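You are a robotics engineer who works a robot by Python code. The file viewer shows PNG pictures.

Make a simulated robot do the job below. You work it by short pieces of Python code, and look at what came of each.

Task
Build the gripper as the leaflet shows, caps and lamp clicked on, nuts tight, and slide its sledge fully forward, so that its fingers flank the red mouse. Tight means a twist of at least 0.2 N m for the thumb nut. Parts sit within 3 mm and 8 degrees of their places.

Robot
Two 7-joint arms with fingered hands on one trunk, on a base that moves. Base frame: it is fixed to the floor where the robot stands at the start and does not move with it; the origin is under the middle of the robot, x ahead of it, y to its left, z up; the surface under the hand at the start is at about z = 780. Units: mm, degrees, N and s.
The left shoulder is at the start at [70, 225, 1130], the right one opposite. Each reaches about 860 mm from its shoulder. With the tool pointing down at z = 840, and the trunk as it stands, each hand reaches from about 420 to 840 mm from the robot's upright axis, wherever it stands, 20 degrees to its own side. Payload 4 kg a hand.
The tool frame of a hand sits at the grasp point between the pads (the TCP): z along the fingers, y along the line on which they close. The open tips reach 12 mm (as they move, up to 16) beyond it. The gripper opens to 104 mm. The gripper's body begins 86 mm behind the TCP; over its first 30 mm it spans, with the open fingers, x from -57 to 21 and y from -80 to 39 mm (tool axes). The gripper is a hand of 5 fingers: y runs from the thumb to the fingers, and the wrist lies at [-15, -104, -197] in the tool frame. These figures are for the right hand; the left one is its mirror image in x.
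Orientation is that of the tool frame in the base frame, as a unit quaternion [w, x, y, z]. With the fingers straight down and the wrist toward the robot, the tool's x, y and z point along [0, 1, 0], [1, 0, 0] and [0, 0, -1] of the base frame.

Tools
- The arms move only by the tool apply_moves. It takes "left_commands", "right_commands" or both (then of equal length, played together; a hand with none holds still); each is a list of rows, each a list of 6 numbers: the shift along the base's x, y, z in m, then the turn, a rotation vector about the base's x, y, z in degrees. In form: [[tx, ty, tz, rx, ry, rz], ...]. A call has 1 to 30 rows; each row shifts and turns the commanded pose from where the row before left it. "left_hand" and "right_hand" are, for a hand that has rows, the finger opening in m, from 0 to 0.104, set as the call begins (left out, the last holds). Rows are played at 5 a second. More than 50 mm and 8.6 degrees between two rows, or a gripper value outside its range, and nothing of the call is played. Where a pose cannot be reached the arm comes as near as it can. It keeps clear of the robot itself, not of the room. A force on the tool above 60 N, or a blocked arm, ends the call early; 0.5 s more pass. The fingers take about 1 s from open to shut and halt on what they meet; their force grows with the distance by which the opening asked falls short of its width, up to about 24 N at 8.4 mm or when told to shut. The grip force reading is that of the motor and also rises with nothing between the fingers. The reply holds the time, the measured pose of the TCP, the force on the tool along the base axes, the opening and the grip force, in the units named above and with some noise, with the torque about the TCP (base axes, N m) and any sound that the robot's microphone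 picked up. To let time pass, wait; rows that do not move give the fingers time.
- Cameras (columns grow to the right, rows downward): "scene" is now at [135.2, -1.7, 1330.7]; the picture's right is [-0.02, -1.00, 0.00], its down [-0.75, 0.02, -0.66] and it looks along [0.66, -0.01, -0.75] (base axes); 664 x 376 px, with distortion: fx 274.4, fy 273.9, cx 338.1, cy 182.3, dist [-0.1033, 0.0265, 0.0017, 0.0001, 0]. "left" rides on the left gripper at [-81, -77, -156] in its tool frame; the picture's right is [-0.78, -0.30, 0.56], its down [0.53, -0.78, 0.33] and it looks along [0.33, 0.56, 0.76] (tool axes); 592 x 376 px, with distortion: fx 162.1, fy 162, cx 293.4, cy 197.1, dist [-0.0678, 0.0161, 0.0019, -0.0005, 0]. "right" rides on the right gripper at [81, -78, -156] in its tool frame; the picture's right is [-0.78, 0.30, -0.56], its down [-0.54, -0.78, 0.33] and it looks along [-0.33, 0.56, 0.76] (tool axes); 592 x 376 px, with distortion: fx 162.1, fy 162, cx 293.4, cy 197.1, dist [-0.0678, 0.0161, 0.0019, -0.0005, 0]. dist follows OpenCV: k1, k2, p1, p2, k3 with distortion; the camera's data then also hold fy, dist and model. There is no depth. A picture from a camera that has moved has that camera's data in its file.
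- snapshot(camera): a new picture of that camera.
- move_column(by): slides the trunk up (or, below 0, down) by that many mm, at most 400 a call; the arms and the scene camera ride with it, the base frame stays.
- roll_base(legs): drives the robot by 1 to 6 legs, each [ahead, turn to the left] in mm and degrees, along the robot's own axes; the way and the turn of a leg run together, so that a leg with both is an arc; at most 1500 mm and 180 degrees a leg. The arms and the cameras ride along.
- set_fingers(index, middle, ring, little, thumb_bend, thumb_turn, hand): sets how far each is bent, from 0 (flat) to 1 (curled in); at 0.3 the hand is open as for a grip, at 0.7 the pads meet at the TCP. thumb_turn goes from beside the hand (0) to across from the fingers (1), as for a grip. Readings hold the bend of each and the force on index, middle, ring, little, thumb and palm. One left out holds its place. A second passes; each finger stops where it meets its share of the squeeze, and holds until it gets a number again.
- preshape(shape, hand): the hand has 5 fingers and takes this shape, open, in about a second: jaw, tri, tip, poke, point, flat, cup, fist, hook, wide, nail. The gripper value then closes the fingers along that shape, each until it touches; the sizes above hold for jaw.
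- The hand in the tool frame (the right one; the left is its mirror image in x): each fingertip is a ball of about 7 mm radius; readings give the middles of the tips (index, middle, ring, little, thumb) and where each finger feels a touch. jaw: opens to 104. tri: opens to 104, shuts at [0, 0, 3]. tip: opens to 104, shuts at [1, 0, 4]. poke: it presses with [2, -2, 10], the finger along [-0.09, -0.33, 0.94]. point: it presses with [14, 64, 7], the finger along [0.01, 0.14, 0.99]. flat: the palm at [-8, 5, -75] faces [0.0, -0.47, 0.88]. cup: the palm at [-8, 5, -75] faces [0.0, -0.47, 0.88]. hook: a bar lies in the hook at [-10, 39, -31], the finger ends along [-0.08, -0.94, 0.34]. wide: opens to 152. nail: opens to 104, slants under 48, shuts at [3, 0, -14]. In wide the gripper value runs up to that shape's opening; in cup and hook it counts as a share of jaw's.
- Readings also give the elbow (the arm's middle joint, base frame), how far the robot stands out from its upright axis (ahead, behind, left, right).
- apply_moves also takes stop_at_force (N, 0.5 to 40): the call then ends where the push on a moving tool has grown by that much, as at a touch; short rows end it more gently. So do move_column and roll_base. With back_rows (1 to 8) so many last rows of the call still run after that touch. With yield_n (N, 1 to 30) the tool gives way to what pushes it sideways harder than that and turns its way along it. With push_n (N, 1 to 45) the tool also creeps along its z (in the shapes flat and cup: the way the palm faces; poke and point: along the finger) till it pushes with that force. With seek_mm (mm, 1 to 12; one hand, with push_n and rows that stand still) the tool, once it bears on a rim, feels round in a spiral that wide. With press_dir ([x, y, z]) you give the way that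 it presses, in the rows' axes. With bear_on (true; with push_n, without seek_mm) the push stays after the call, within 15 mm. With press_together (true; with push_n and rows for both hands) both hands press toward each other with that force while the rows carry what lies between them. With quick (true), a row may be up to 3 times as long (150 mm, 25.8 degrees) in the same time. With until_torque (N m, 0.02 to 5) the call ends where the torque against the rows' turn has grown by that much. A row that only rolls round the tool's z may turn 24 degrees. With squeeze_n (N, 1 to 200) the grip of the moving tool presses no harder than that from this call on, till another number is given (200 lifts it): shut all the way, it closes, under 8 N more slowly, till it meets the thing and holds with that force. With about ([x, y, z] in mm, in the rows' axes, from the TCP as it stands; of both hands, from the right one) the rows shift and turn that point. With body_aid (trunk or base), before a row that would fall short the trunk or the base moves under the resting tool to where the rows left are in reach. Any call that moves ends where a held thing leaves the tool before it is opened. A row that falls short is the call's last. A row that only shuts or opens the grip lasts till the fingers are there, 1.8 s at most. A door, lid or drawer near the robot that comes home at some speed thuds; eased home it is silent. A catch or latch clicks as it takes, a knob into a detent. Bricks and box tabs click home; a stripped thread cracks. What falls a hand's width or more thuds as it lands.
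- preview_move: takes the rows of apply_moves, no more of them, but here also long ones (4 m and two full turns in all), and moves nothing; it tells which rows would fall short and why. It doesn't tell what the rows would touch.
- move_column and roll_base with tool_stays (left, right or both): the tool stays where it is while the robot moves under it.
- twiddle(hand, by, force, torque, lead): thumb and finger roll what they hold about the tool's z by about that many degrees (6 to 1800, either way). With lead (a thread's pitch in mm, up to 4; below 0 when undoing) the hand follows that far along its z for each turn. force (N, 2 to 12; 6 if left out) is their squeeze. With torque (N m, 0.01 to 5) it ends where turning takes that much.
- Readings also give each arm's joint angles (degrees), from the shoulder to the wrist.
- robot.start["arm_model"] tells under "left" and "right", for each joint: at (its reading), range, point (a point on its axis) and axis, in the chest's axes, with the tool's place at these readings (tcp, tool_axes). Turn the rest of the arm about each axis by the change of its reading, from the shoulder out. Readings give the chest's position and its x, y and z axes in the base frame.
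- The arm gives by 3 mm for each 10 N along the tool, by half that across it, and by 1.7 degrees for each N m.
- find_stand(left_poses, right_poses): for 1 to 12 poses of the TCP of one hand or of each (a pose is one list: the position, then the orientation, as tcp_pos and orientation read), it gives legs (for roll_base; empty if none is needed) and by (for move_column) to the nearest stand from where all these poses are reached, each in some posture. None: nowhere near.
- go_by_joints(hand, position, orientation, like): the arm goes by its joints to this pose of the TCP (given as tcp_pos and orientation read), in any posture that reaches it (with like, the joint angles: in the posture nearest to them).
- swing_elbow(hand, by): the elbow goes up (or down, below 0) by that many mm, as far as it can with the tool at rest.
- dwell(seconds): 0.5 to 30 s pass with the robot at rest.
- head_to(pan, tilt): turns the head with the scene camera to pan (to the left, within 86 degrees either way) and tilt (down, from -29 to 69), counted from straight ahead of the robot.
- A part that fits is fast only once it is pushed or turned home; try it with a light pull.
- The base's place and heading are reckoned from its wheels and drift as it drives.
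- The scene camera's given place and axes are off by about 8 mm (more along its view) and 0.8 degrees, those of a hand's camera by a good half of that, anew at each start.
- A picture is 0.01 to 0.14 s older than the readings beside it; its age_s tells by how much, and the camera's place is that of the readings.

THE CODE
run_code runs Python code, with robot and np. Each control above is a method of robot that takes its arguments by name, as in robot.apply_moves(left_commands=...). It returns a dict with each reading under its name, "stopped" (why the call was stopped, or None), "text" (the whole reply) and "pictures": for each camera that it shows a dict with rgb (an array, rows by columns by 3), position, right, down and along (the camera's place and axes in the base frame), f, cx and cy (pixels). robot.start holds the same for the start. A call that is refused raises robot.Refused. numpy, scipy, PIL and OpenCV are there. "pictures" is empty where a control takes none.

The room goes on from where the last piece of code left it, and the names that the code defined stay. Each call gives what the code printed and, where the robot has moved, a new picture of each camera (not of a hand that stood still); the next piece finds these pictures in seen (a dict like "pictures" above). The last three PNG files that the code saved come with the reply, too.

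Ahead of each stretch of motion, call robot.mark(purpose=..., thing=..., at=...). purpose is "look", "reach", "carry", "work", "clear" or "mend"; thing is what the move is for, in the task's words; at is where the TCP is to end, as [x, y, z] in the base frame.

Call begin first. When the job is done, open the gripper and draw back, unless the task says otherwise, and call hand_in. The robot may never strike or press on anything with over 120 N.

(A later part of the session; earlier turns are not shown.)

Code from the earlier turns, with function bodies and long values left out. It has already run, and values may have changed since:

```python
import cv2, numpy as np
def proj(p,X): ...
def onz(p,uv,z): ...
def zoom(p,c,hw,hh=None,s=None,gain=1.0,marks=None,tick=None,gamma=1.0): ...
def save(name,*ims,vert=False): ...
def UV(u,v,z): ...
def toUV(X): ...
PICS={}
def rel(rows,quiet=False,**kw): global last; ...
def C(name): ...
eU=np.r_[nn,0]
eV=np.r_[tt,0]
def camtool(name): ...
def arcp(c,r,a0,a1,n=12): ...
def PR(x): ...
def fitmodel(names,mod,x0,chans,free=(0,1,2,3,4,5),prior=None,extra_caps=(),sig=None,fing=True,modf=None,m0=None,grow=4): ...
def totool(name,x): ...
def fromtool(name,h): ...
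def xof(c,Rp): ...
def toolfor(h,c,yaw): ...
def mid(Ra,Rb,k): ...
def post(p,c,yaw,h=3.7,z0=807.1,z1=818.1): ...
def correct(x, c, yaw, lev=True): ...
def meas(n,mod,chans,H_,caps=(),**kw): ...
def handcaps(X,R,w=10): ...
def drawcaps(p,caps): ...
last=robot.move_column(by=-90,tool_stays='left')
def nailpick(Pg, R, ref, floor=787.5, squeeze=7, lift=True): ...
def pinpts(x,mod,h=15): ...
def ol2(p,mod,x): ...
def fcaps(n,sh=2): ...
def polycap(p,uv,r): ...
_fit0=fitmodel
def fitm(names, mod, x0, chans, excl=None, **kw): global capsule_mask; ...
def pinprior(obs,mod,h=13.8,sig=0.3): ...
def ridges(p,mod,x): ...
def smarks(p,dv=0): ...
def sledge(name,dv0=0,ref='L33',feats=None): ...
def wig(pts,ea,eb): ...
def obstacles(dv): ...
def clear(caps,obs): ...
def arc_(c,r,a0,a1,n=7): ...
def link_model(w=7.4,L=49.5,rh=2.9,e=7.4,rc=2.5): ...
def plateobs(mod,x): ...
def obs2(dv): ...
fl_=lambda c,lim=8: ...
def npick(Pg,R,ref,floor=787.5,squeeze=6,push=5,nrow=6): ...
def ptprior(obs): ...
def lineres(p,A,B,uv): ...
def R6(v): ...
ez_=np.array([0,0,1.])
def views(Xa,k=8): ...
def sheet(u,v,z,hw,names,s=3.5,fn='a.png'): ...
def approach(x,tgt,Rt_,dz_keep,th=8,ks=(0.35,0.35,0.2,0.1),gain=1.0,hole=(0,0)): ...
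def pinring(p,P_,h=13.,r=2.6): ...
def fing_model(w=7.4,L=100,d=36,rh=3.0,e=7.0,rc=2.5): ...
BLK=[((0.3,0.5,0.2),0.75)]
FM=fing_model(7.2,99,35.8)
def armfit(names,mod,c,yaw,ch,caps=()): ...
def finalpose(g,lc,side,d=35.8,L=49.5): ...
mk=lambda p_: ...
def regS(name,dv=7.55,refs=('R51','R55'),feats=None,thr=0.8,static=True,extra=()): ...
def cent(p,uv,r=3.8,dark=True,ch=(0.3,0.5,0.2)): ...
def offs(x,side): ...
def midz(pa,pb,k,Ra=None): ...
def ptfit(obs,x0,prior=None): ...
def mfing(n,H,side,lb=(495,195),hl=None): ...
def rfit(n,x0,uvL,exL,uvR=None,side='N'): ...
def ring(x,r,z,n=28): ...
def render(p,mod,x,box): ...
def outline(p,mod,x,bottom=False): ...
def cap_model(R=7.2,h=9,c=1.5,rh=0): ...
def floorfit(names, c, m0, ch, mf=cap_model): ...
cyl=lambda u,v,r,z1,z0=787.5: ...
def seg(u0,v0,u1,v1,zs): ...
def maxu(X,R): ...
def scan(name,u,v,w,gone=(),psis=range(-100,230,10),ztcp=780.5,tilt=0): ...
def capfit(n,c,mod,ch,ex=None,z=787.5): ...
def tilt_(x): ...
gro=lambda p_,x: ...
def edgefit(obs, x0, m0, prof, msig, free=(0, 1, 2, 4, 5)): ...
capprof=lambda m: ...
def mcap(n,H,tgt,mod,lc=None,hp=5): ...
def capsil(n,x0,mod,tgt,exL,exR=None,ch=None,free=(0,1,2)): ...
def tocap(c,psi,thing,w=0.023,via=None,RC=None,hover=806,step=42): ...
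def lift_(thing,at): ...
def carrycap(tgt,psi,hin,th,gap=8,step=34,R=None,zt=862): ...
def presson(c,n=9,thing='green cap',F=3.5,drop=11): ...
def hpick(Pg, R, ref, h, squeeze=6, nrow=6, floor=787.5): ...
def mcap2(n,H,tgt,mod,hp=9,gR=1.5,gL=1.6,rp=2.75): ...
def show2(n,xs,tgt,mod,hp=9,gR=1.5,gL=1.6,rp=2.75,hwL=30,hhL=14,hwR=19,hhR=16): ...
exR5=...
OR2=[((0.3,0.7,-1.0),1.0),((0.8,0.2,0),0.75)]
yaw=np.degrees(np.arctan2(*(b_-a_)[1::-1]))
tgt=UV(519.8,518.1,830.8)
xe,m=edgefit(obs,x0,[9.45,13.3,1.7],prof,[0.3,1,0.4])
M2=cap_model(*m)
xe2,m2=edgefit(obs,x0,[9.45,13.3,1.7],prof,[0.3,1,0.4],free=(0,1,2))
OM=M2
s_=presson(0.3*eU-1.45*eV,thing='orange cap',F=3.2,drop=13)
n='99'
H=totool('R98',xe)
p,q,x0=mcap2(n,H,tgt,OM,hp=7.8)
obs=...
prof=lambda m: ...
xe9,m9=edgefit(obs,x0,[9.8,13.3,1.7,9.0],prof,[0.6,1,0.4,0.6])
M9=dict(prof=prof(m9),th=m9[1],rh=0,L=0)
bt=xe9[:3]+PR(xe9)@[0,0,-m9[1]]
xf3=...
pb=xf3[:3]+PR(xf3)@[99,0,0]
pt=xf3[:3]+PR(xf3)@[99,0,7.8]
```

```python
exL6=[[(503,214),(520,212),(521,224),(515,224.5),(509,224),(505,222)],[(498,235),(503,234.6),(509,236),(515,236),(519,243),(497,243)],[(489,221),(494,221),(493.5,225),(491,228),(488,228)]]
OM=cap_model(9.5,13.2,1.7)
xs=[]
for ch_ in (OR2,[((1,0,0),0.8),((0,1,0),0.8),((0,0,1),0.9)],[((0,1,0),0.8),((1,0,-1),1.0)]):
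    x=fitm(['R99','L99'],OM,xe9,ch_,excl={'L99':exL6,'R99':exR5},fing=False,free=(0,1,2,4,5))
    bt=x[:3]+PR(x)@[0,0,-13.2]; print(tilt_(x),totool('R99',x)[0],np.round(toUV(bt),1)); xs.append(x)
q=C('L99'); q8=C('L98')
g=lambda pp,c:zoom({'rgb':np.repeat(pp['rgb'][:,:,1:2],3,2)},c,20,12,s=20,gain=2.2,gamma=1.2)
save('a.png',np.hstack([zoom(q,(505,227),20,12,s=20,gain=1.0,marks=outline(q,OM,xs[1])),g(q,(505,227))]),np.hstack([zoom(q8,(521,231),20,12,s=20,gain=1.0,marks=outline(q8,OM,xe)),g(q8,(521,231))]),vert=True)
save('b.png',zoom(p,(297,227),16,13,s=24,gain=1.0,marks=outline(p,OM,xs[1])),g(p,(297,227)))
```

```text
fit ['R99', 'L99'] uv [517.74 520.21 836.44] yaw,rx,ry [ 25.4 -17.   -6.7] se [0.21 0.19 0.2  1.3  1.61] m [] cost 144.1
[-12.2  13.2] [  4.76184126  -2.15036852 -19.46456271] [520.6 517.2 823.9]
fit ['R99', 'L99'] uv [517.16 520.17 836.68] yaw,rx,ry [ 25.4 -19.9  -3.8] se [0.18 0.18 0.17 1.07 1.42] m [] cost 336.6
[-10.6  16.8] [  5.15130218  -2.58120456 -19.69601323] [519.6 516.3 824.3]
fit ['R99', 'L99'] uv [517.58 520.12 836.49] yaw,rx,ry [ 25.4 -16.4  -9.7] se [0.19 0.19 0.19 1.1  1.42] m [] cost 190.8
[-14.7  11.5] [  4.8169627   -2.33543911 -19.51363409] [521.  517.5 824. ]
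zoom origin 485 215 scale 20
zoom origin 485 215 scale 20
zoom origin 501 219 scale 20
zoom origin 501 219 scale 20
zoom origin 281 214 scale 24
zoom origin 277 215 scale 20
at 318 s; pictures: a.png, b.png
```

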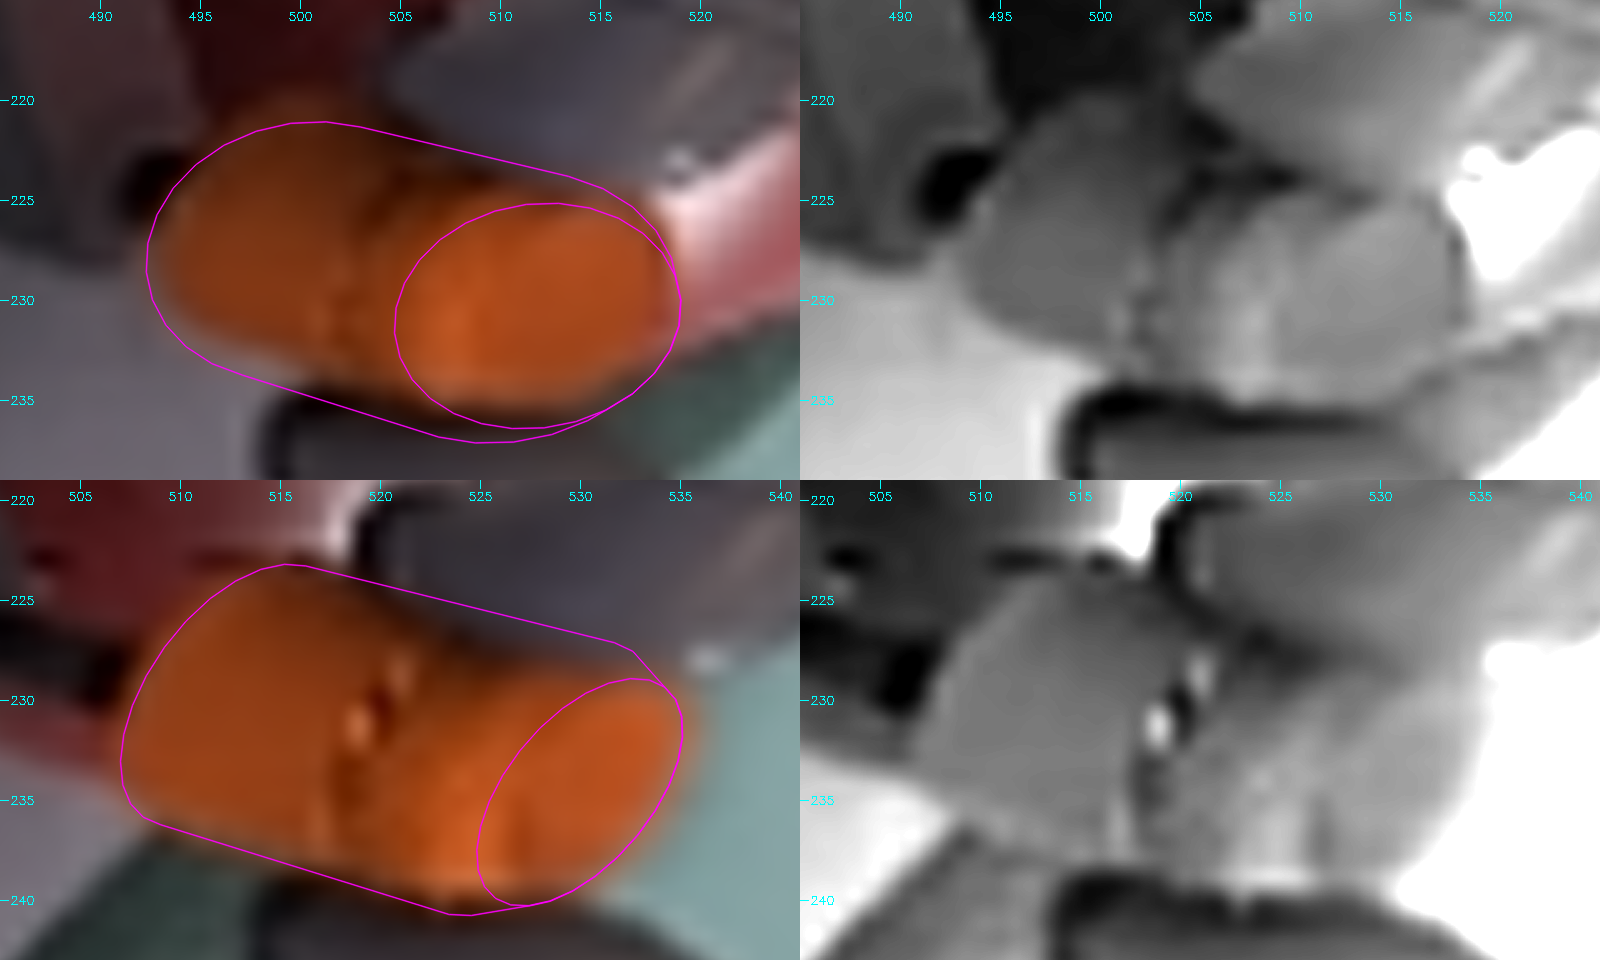

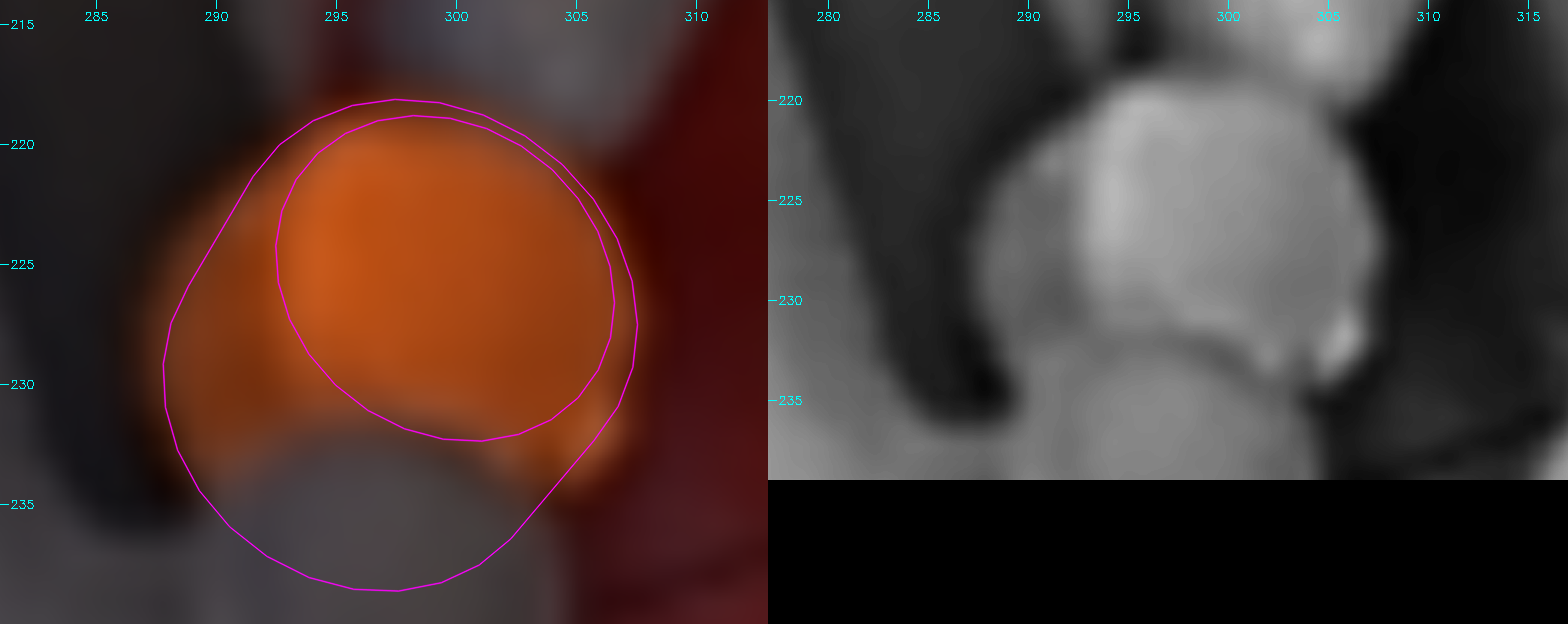

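```python
ims=[]
for nme,c_ in (('R42',(526,91.4)),('R29',(526,91.4)),('R27',(526,91.4)),('R65',(526,91.4)),('R96',(526,90)),('R57',(684.5,160.5)),('R13',(684.5,160.5)),('R88',(683,160))):
    p_=C(nme); P_=UV(*c_,794); uv=proj(p_,P_); 
    if not(0<uv[0]<592 and 0<uv[1]<376): continue
    hw=int(max(10,np.abs(proj(p_,ring(np.r_[P_,0,0,0],17,0))-uv).max()))
    ims.append(cv2.resize(zoom(p_,uv,hw,hw,s=int(400/(2*hw))+1,gain=1.0),(400,400)))
for nme in PICS:
    if nme[0]!='R': continue
    for c_ in ((526,91.4),(684.5,160.5)):
        p_=C(nme); P_=UV(*c_,794); d=P_-p_['position']; el=np.degrees(np.arcsin(-d[2]/np.linalg.norm(d)))
        if d@p_['along']>0.45*np.linalg.norm(d):
            uv=proj(p_,P_)
            if 10<uv[0]<580 and 10<uv[1]<366 and el<50 and np.linalg.norm(d)<260: print(nme,c_,round(el),round(np.linalg.norm(d)),np.round(uv))
while len(ims)%4: ims.append(ims[0]*0)
save('a.png',*[np.hstack(ims[i:i+4]) for i in range(0,len(ims),4)],vert=True)
```

```text
zoom origin 34 132 scale 5
zoom origin 307 254 scale 15
zoom origin 274 216 scale 15
zoom origin 206 187 scale 12
zoom origin 158 248 scale 9
zoom origin 290 128 scale 21
R30 (684.5, 160.5) 47 235 [310. 357.]
R31 (684.5, 160.5) 43 218 [325. 365.]
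R32 (684.5, 160.5) 41 216 [336. 366.]
R33 (684.5, 160.5) 45 232 [320. 354.]
R41 (684.5, 160.5) 41 256 [246. 116.]
R42 (684.5, 160.5) 40 253 [248. 115.]
R65 (526, 91.4) 49 233 [321. 268.]
R66 (526, 91.4) 46 219 [332. 268.]
R67 (526, 91.4) 48 210 [325. 261.]
R68 (526, 91.4) 47 214 [323. 273.]
R69 (526, 91.4) 48 218 [321. 274.]
at 318 s; pictures: a.png
```

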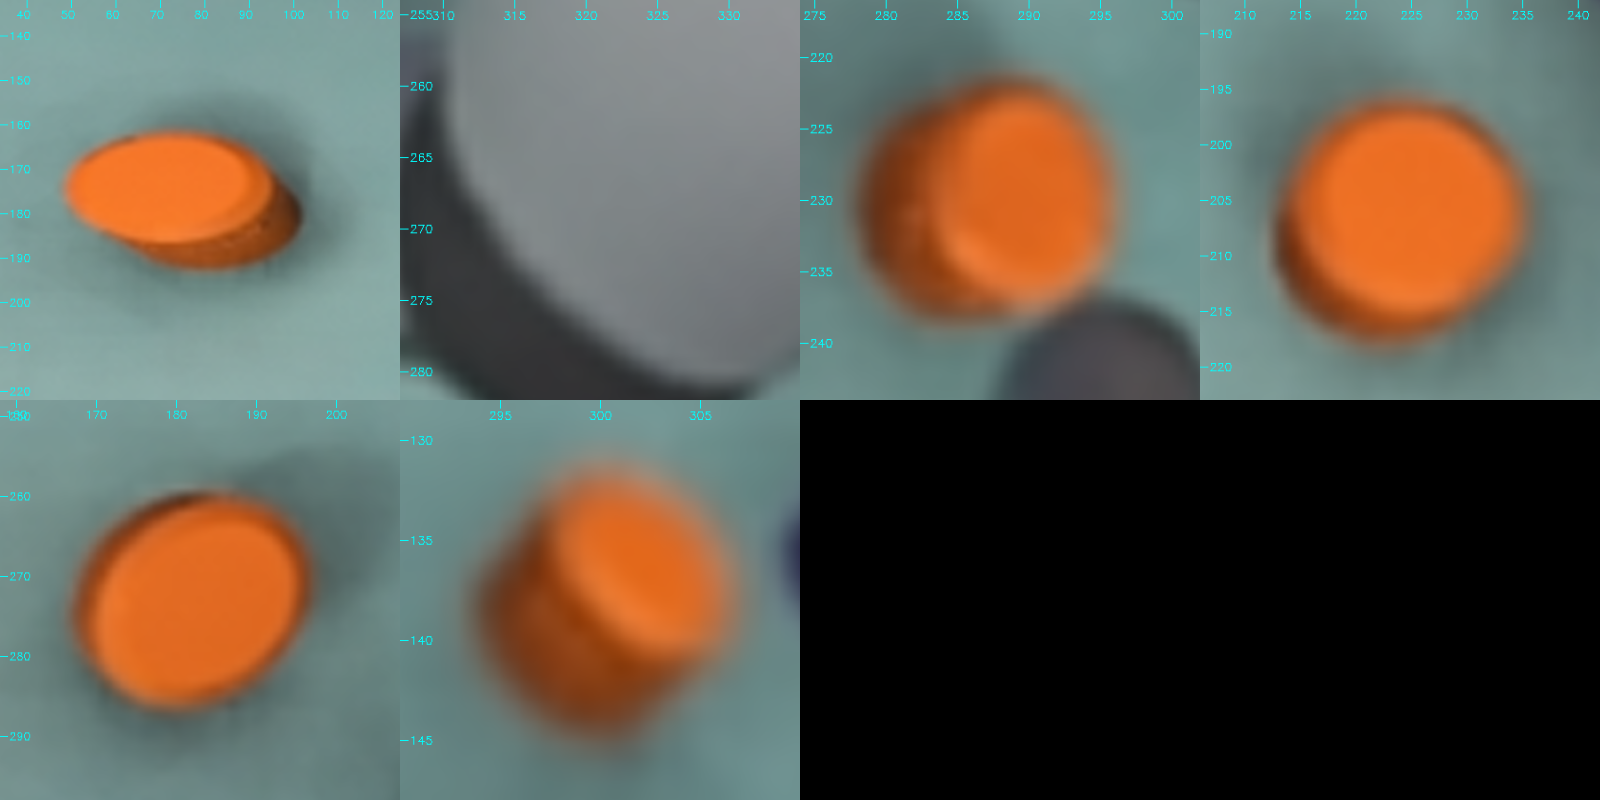

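```python
prof=lambda m:[(m[3],0),(m[0],-m[2]),(m[0],-m[1])]
obs8=[('L98',2,[(506.8,232.5),(507.5,230),(509,227.3),(511.5,224.8),(514,223.2),(507.3,234.8),(509,236.5)]),
     ('L98',0,[(535.1,231),(534.3,234.5),(532.5,237.3),(530.5,239),(526.7,237),(527,234.5)]),
     ('L98',1,[(522,239.8),(524,240.1),(521.3,237),(522,234)]),
     ('R98',2,[(286.2,228),(286.7,225),(288.2,222.3),(290,220.8),(286.9,231.5),(288.8,234.5)]),
     ('R98',1,[(306.4,228),(305.9,225),(304.3,222.5),(297.5,218.2),(295,219),(306.4,231),(292.7,225),(293,228)])]
x8,m8=edgefit(obs8,xe,[9.5,13.2,2,7.3],prof,[0.3,0.6,0.6,0.7])
obs9=[('L99',2,[(493,227.5),(494,224.3),(496,221.7),(498.5,219.9),(500,219.6),(493.4,230),(495,231.5)]),
     ('L99',0,[(518.3,228.5),(517.6,226),(517,232.3),(515,234),(509.5,231),(510,228.5),(512.5,226),(509.8,233.5)]),
     ('L99',1,[(508,235.2),(505.3,231),(505.7,228)]),
     ('R99',2,[(287.1,229),(287.4,226),(289,223.2),(291.5,221.3),(287.8,232),(289.3,234.3)]),
     ('R99',1,[(293.8,220),(296,218.6),(299,218.5),(302.5,219.6),(305.8,222.5),(307.3,226),(307.4,229),(306.8,232.5),(292.4,224),(292.5,227)])]
x9,m9=edgefit(obs9,xe9,m8,prof,[0.05]*4)
OM=dict(prof=prof(m8),th=m8[1],rh=0,L=0)
for xx,nme in ((x8,'R98'),(x9,'R99')):
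    bt=xx[:3]+PR(xx)@[0,0,-m8[1]]; print('bottom',np.round(toUV(bt),2),totool(nme,xx)[0], np.round(np.degrees(totool(nme,xx)[1][:2,2]),1))
show2('99',[x9,None],UV(519.6,517.4,825),OM,hp=7.8,gR=1.1,gL=1.2)
```

```text
edgefit top [520.01 519.27 849.67] tilt [ 2.3 -1.4] m [ 9.66 13.85  2.59  7.25] se [0.29 0.32 0.17 1.12 1.2  0.15 0.18 0.23 0.43] rms 0.71
edgefit top [519.61 519.17 836.98] tilt [1.6 4.7] m [ 9.67 13.87  2.6   7.25] se [0.24 0.25 0.17 0.92 1.3  0.05 0.05 0.05 0.05] rms 1.12
bottom [519.45 519.62 835.83] [  1.80151706  -1.44152315 -17.31132315] [-2.5  0.5]
bottom [519.22 518.04 823.17] [  2.69289451  -1.63038602 -20.00383961] [2.3 4.7]
zoom origin 276 213 scale 21
zoom origin 276 213 scale 21
zoom origin 469 213 scale 18
zoom origin 469 213 scale 18
at 318 s; pictures: a.png, b.png
```

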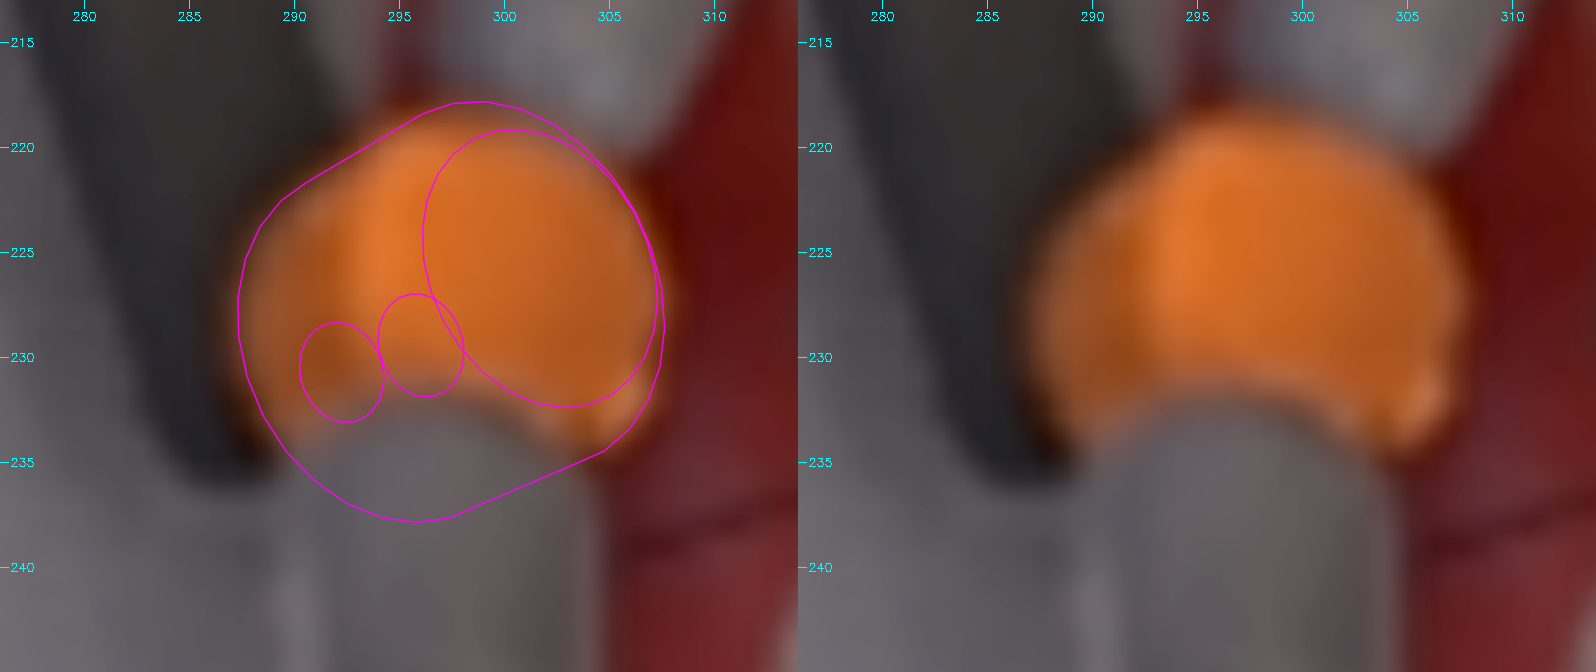

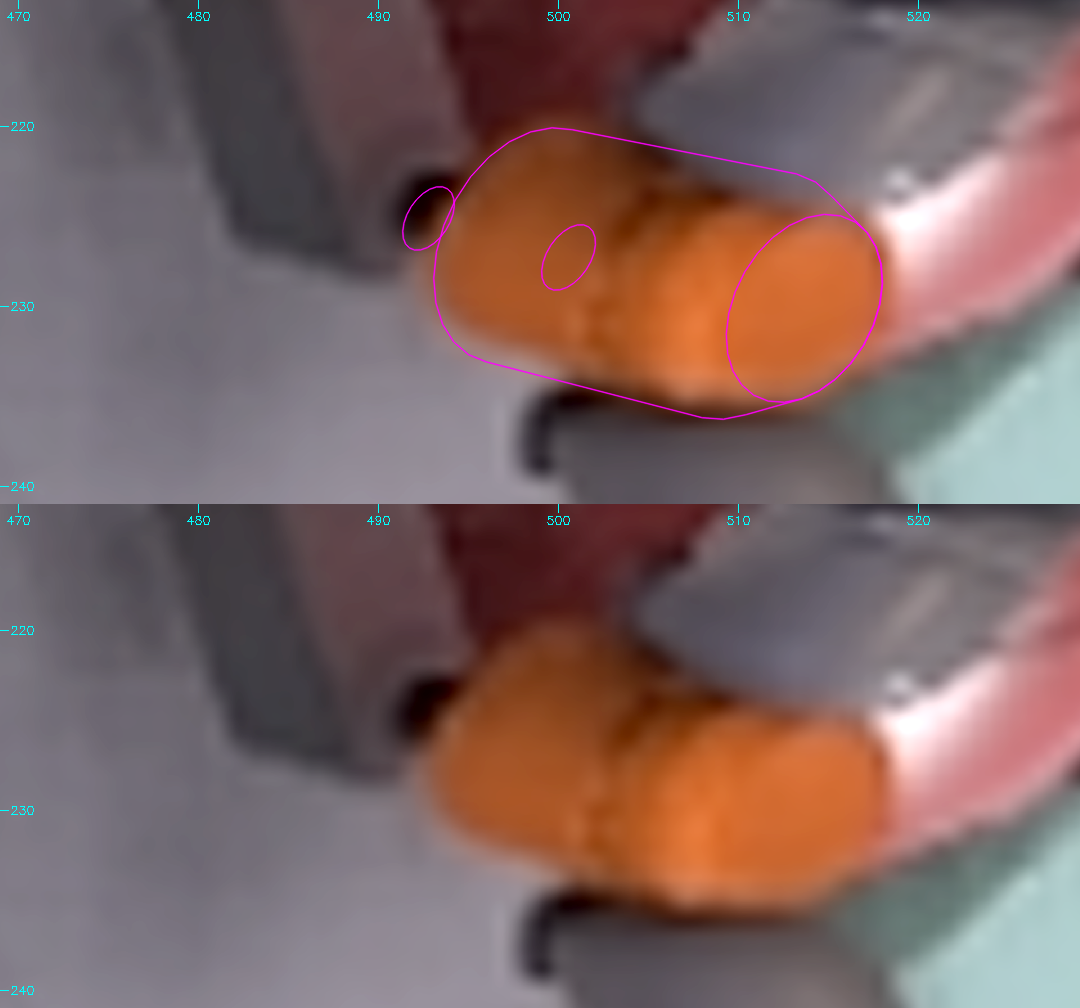

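```python
bt=x9[:3]+PR(x9)@[0,0,-OM['th']+1]; Xc,_=camtool('R99'); ab=[float(v) for v in bt-Xc]
w=9.5*eU-1.5*eV; pd=[float(v) for v in 0.095*eV-ez_]
print(ab,w)
rel([[0,0,0,*[float(a) for a in w*k]] for k in (0.25,0.3,0.3,0.15)]+[[0]*6]*4,about=ab,push_n=3,press_dir=pd)
n='100'; H=totool('R99',x9); p,q,x0=mcap2(n,H,UV(519.6,517.4,825),OM,hp=7.8,gR=1.1,gL=1.3)
save('c.png',zoom(q,proj(q,UV(515,570,820)),55,45,s=9,gain=1.6,gamma=0.8))
```

```text
[-3.376186692969668, 0.7724826236981244, 7.203781352419014] [ 8.30618982 -4.84842353  0.        ]
t 320.2 stop: None | X [675.6 293.3 818.6] uv [522.9 518.7] psi 24.9 z [0.078 0.146] F [-1.3, -1.9, 2.6] T [-0.03, 0.02, 0.02] w 13.9 g 6.0
   tips [3.0, 14.0, -14.3] [2.0, -15.6, -15.8] ff [7.0, 0.0, 0.0, 0.1, 9.2, 0.0] q [49.9, 39.2, -65.3, 120.9, 35.3, -65.9, 47.0] el [438.6, -65.9, 938.4]
   >> right_touch: [[1.9, 9.0, -11.0], -, -, -, [1.7, -10.1, -11.3]]
reg L100 n 39 inl 35 med 0.10 d [ 0.38 -0.04  0.97 -0.   -0.01  0.03]
reg R100 n 8 inl 5 med 0.27 d [ 0.38  0.47 -0.59  0.05  0.01 -0.05]
   err [1.47 0.97 0.85 0.2  0.11 0.29 0.14 0.26]
bottom minus pin [-0.57  0.11 -1.9 ] tilt [ 0.5 -4.5]
zoom origin 276 213 scale 21
zoom origin 276 213 scale 21
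zoom origin 469 213 scale 18
zoom origin 469 213 scale 18
zoom origin 428 158 scale 9
at 320 s; pictures: scene, right, a.png, b.png, c.png
```

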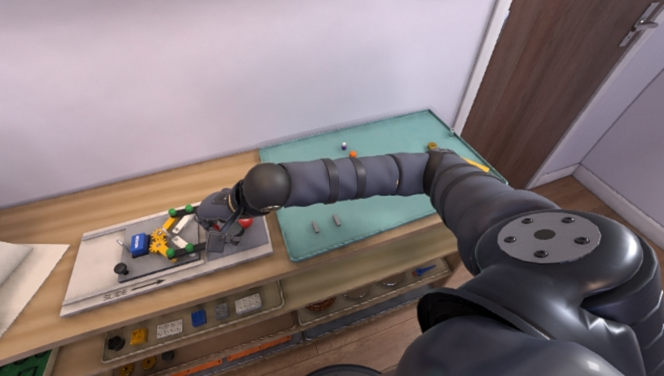

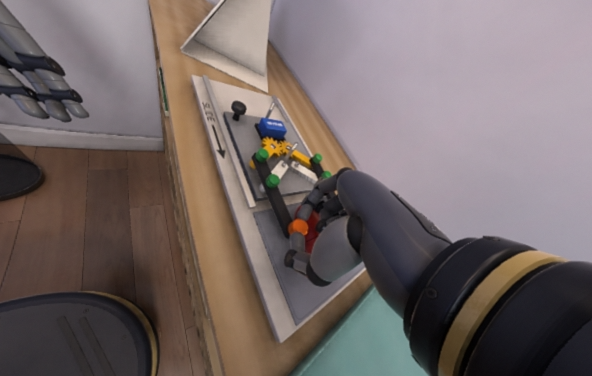

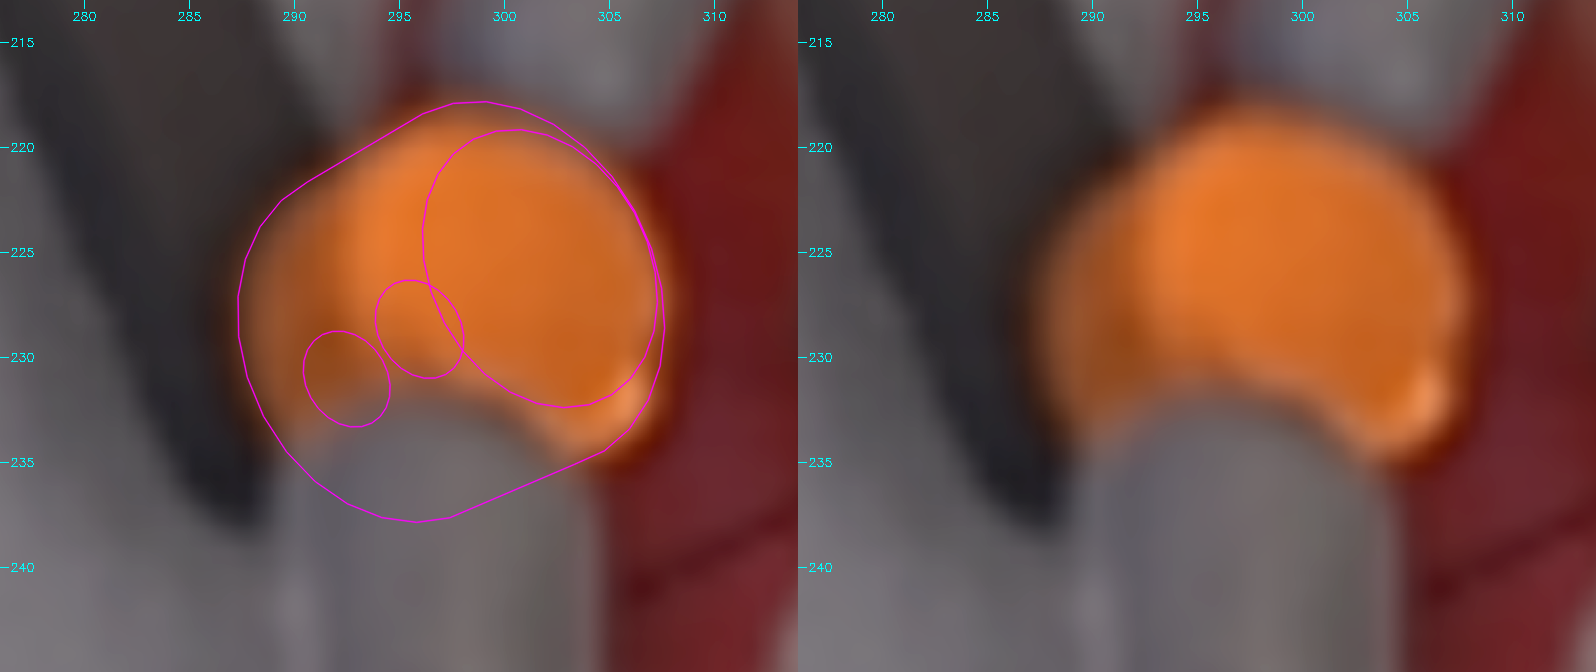

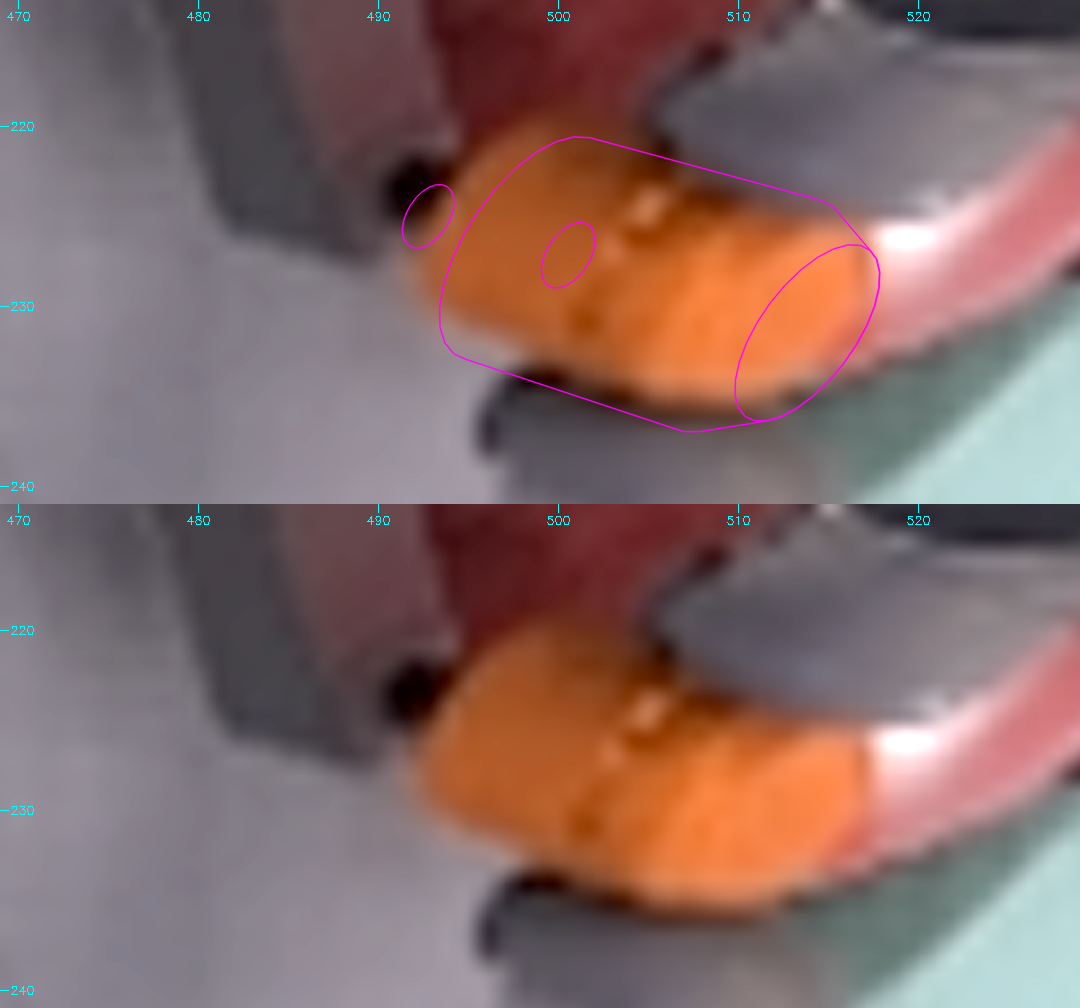

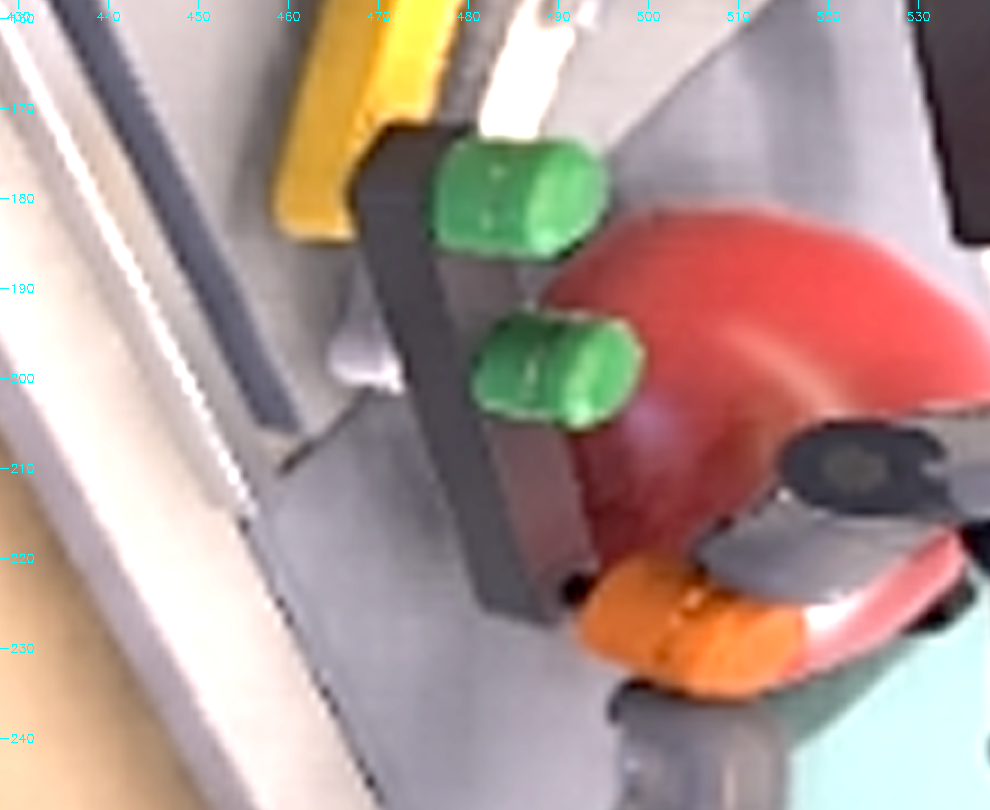

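```python
rel(wig([(-0.15,-0.6),(-0.3,-1.2),(-0.4,-1.7)],eU,eV)+[[0]*6]*5,push_n=3,press_dir=pd)
n='101'; p,q,x0=mcap2(n,H,UV(519.6,517.4,825),OM,hp=7.8,gR=1.1,gL=1.3)
F_=np.array(last['right_contact_force']); print('F uv',F_@eU,F_@eV)
```

```text
t 322.0 stop: None | X [675.6 292.3 815.9] uv [523.3 517.7] psi 24.9 z [0.078 0.146] F [0.3, -0.7, 2.6] T [0.02, -0.01, 0.0] w 13.8 g 6.5
   tips [3.0, 14.0, -14.3] [2.7, -15.9, -14.4] ff [7.7, 0.1, 0.0, 0.1, 7.5, 0.0] q [49.6, 39.5, -65.3, 121.0, 35.0, -65.6, 47.0] el [440.6, -68.0, 940.4]
   >> right_touch: [[1.5, 8.3, -9.4], -, -, -, [1.9, -10.4, -13.0]]
reg L101 n 39 inl 36 med 0.13 d [ 0.39 -0.13  1.   -0.   -0.01  0.02]
reg R101 n 7 inl 5 med 0.22 d [ 0.14  0.02 -0.48  0.03  0.01 -0.04]
   err [1.22 1.12 0.17 0.16 0.24 0.09 0.22]
bottom minus pin [-0.8  -0.84 -3.89] tilt [ 0.5 -4.5]
zoom origin 276 213 scale 21
zoom origin 276 213 scale 21
zoom origin 467 213 scale 18
zoom origin 467 213 scale 18
F uv 0.5337832296067495 -0.5432084901679907
at 322 s; pictures: scene, a.png, b.png
```

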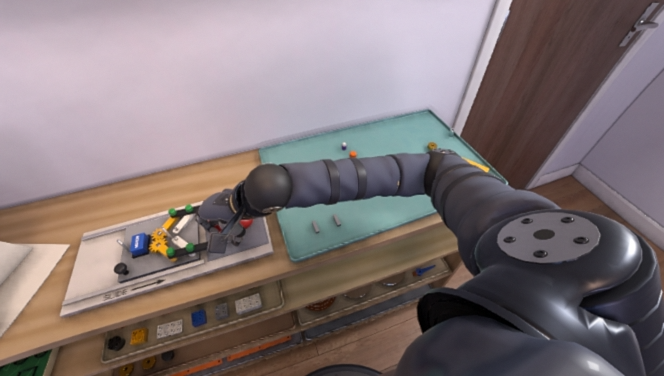

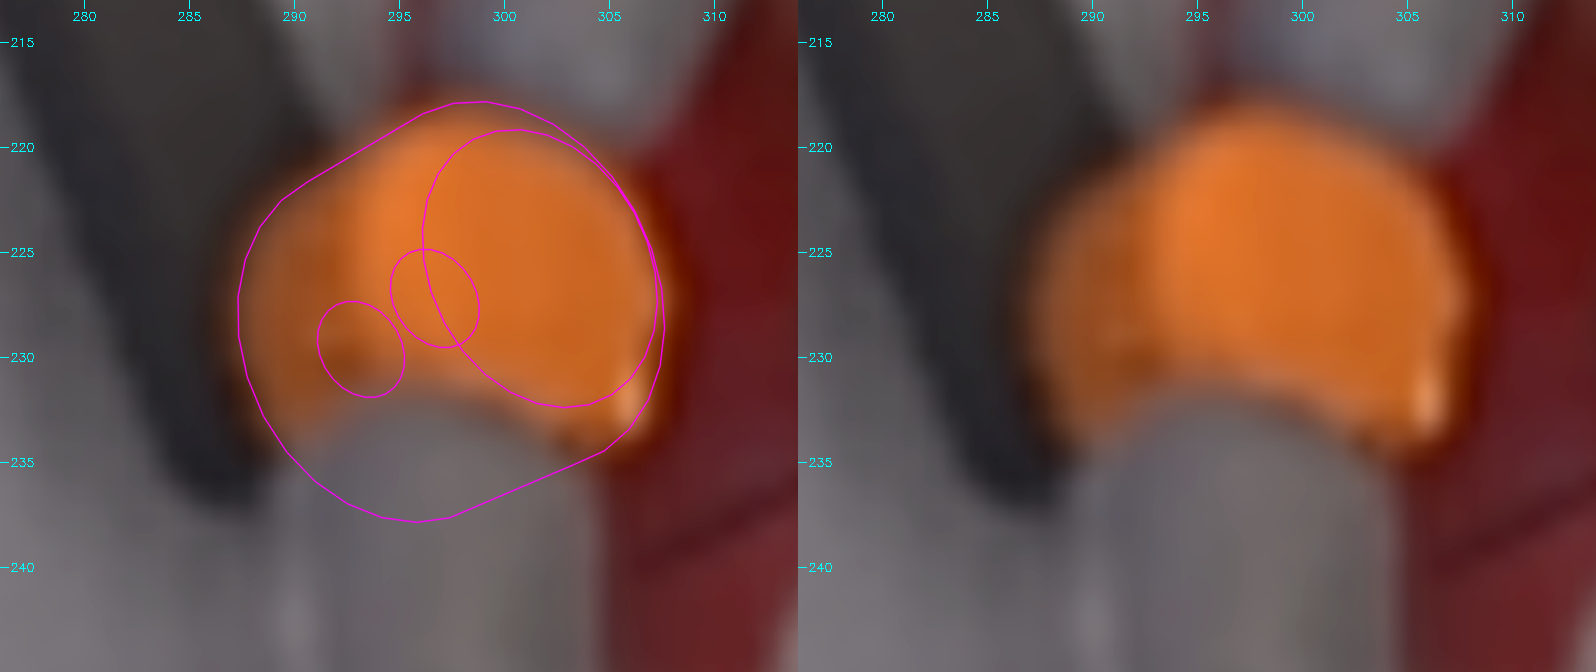

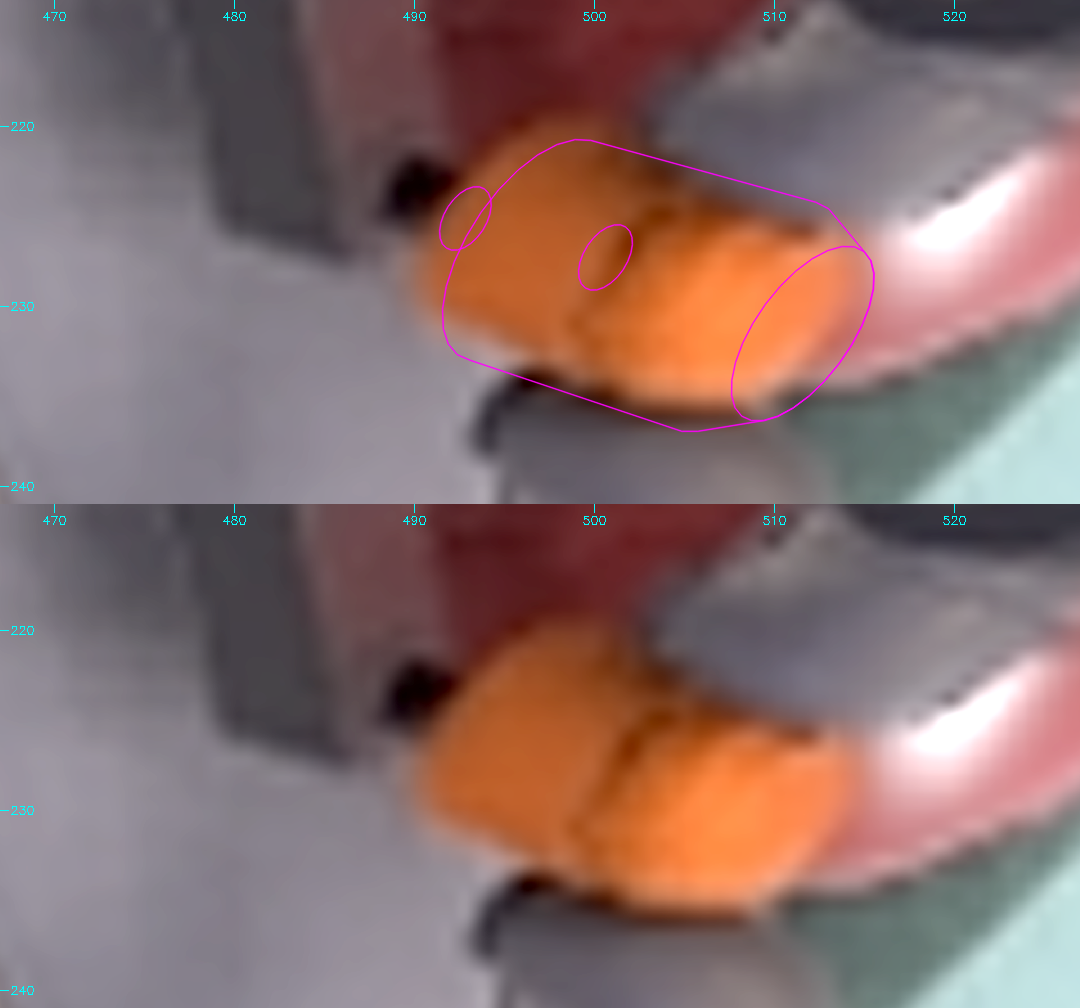

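```python
save('a.png',*[zoom(C(k),(485,170),42,62,s=7,gain=1.3,gamma=0.8) for k in ('L96','L99','L101')])
save('b.png',*[zoom(C(k),proj(C(k),UV(540,620,820)),40,40,s=9,gain=1.3,gamma=0.8) for k in ('R98','R101')])
```

```text
zoom origin 443 108 scale 7
zoom origin 443 108 scale 7
zoom origin 443 108 scale 7
zoom origin 235 118 scale 9
zoom origin 235 118 scale 9
at 322 s; pictures: a.png, b.png
```

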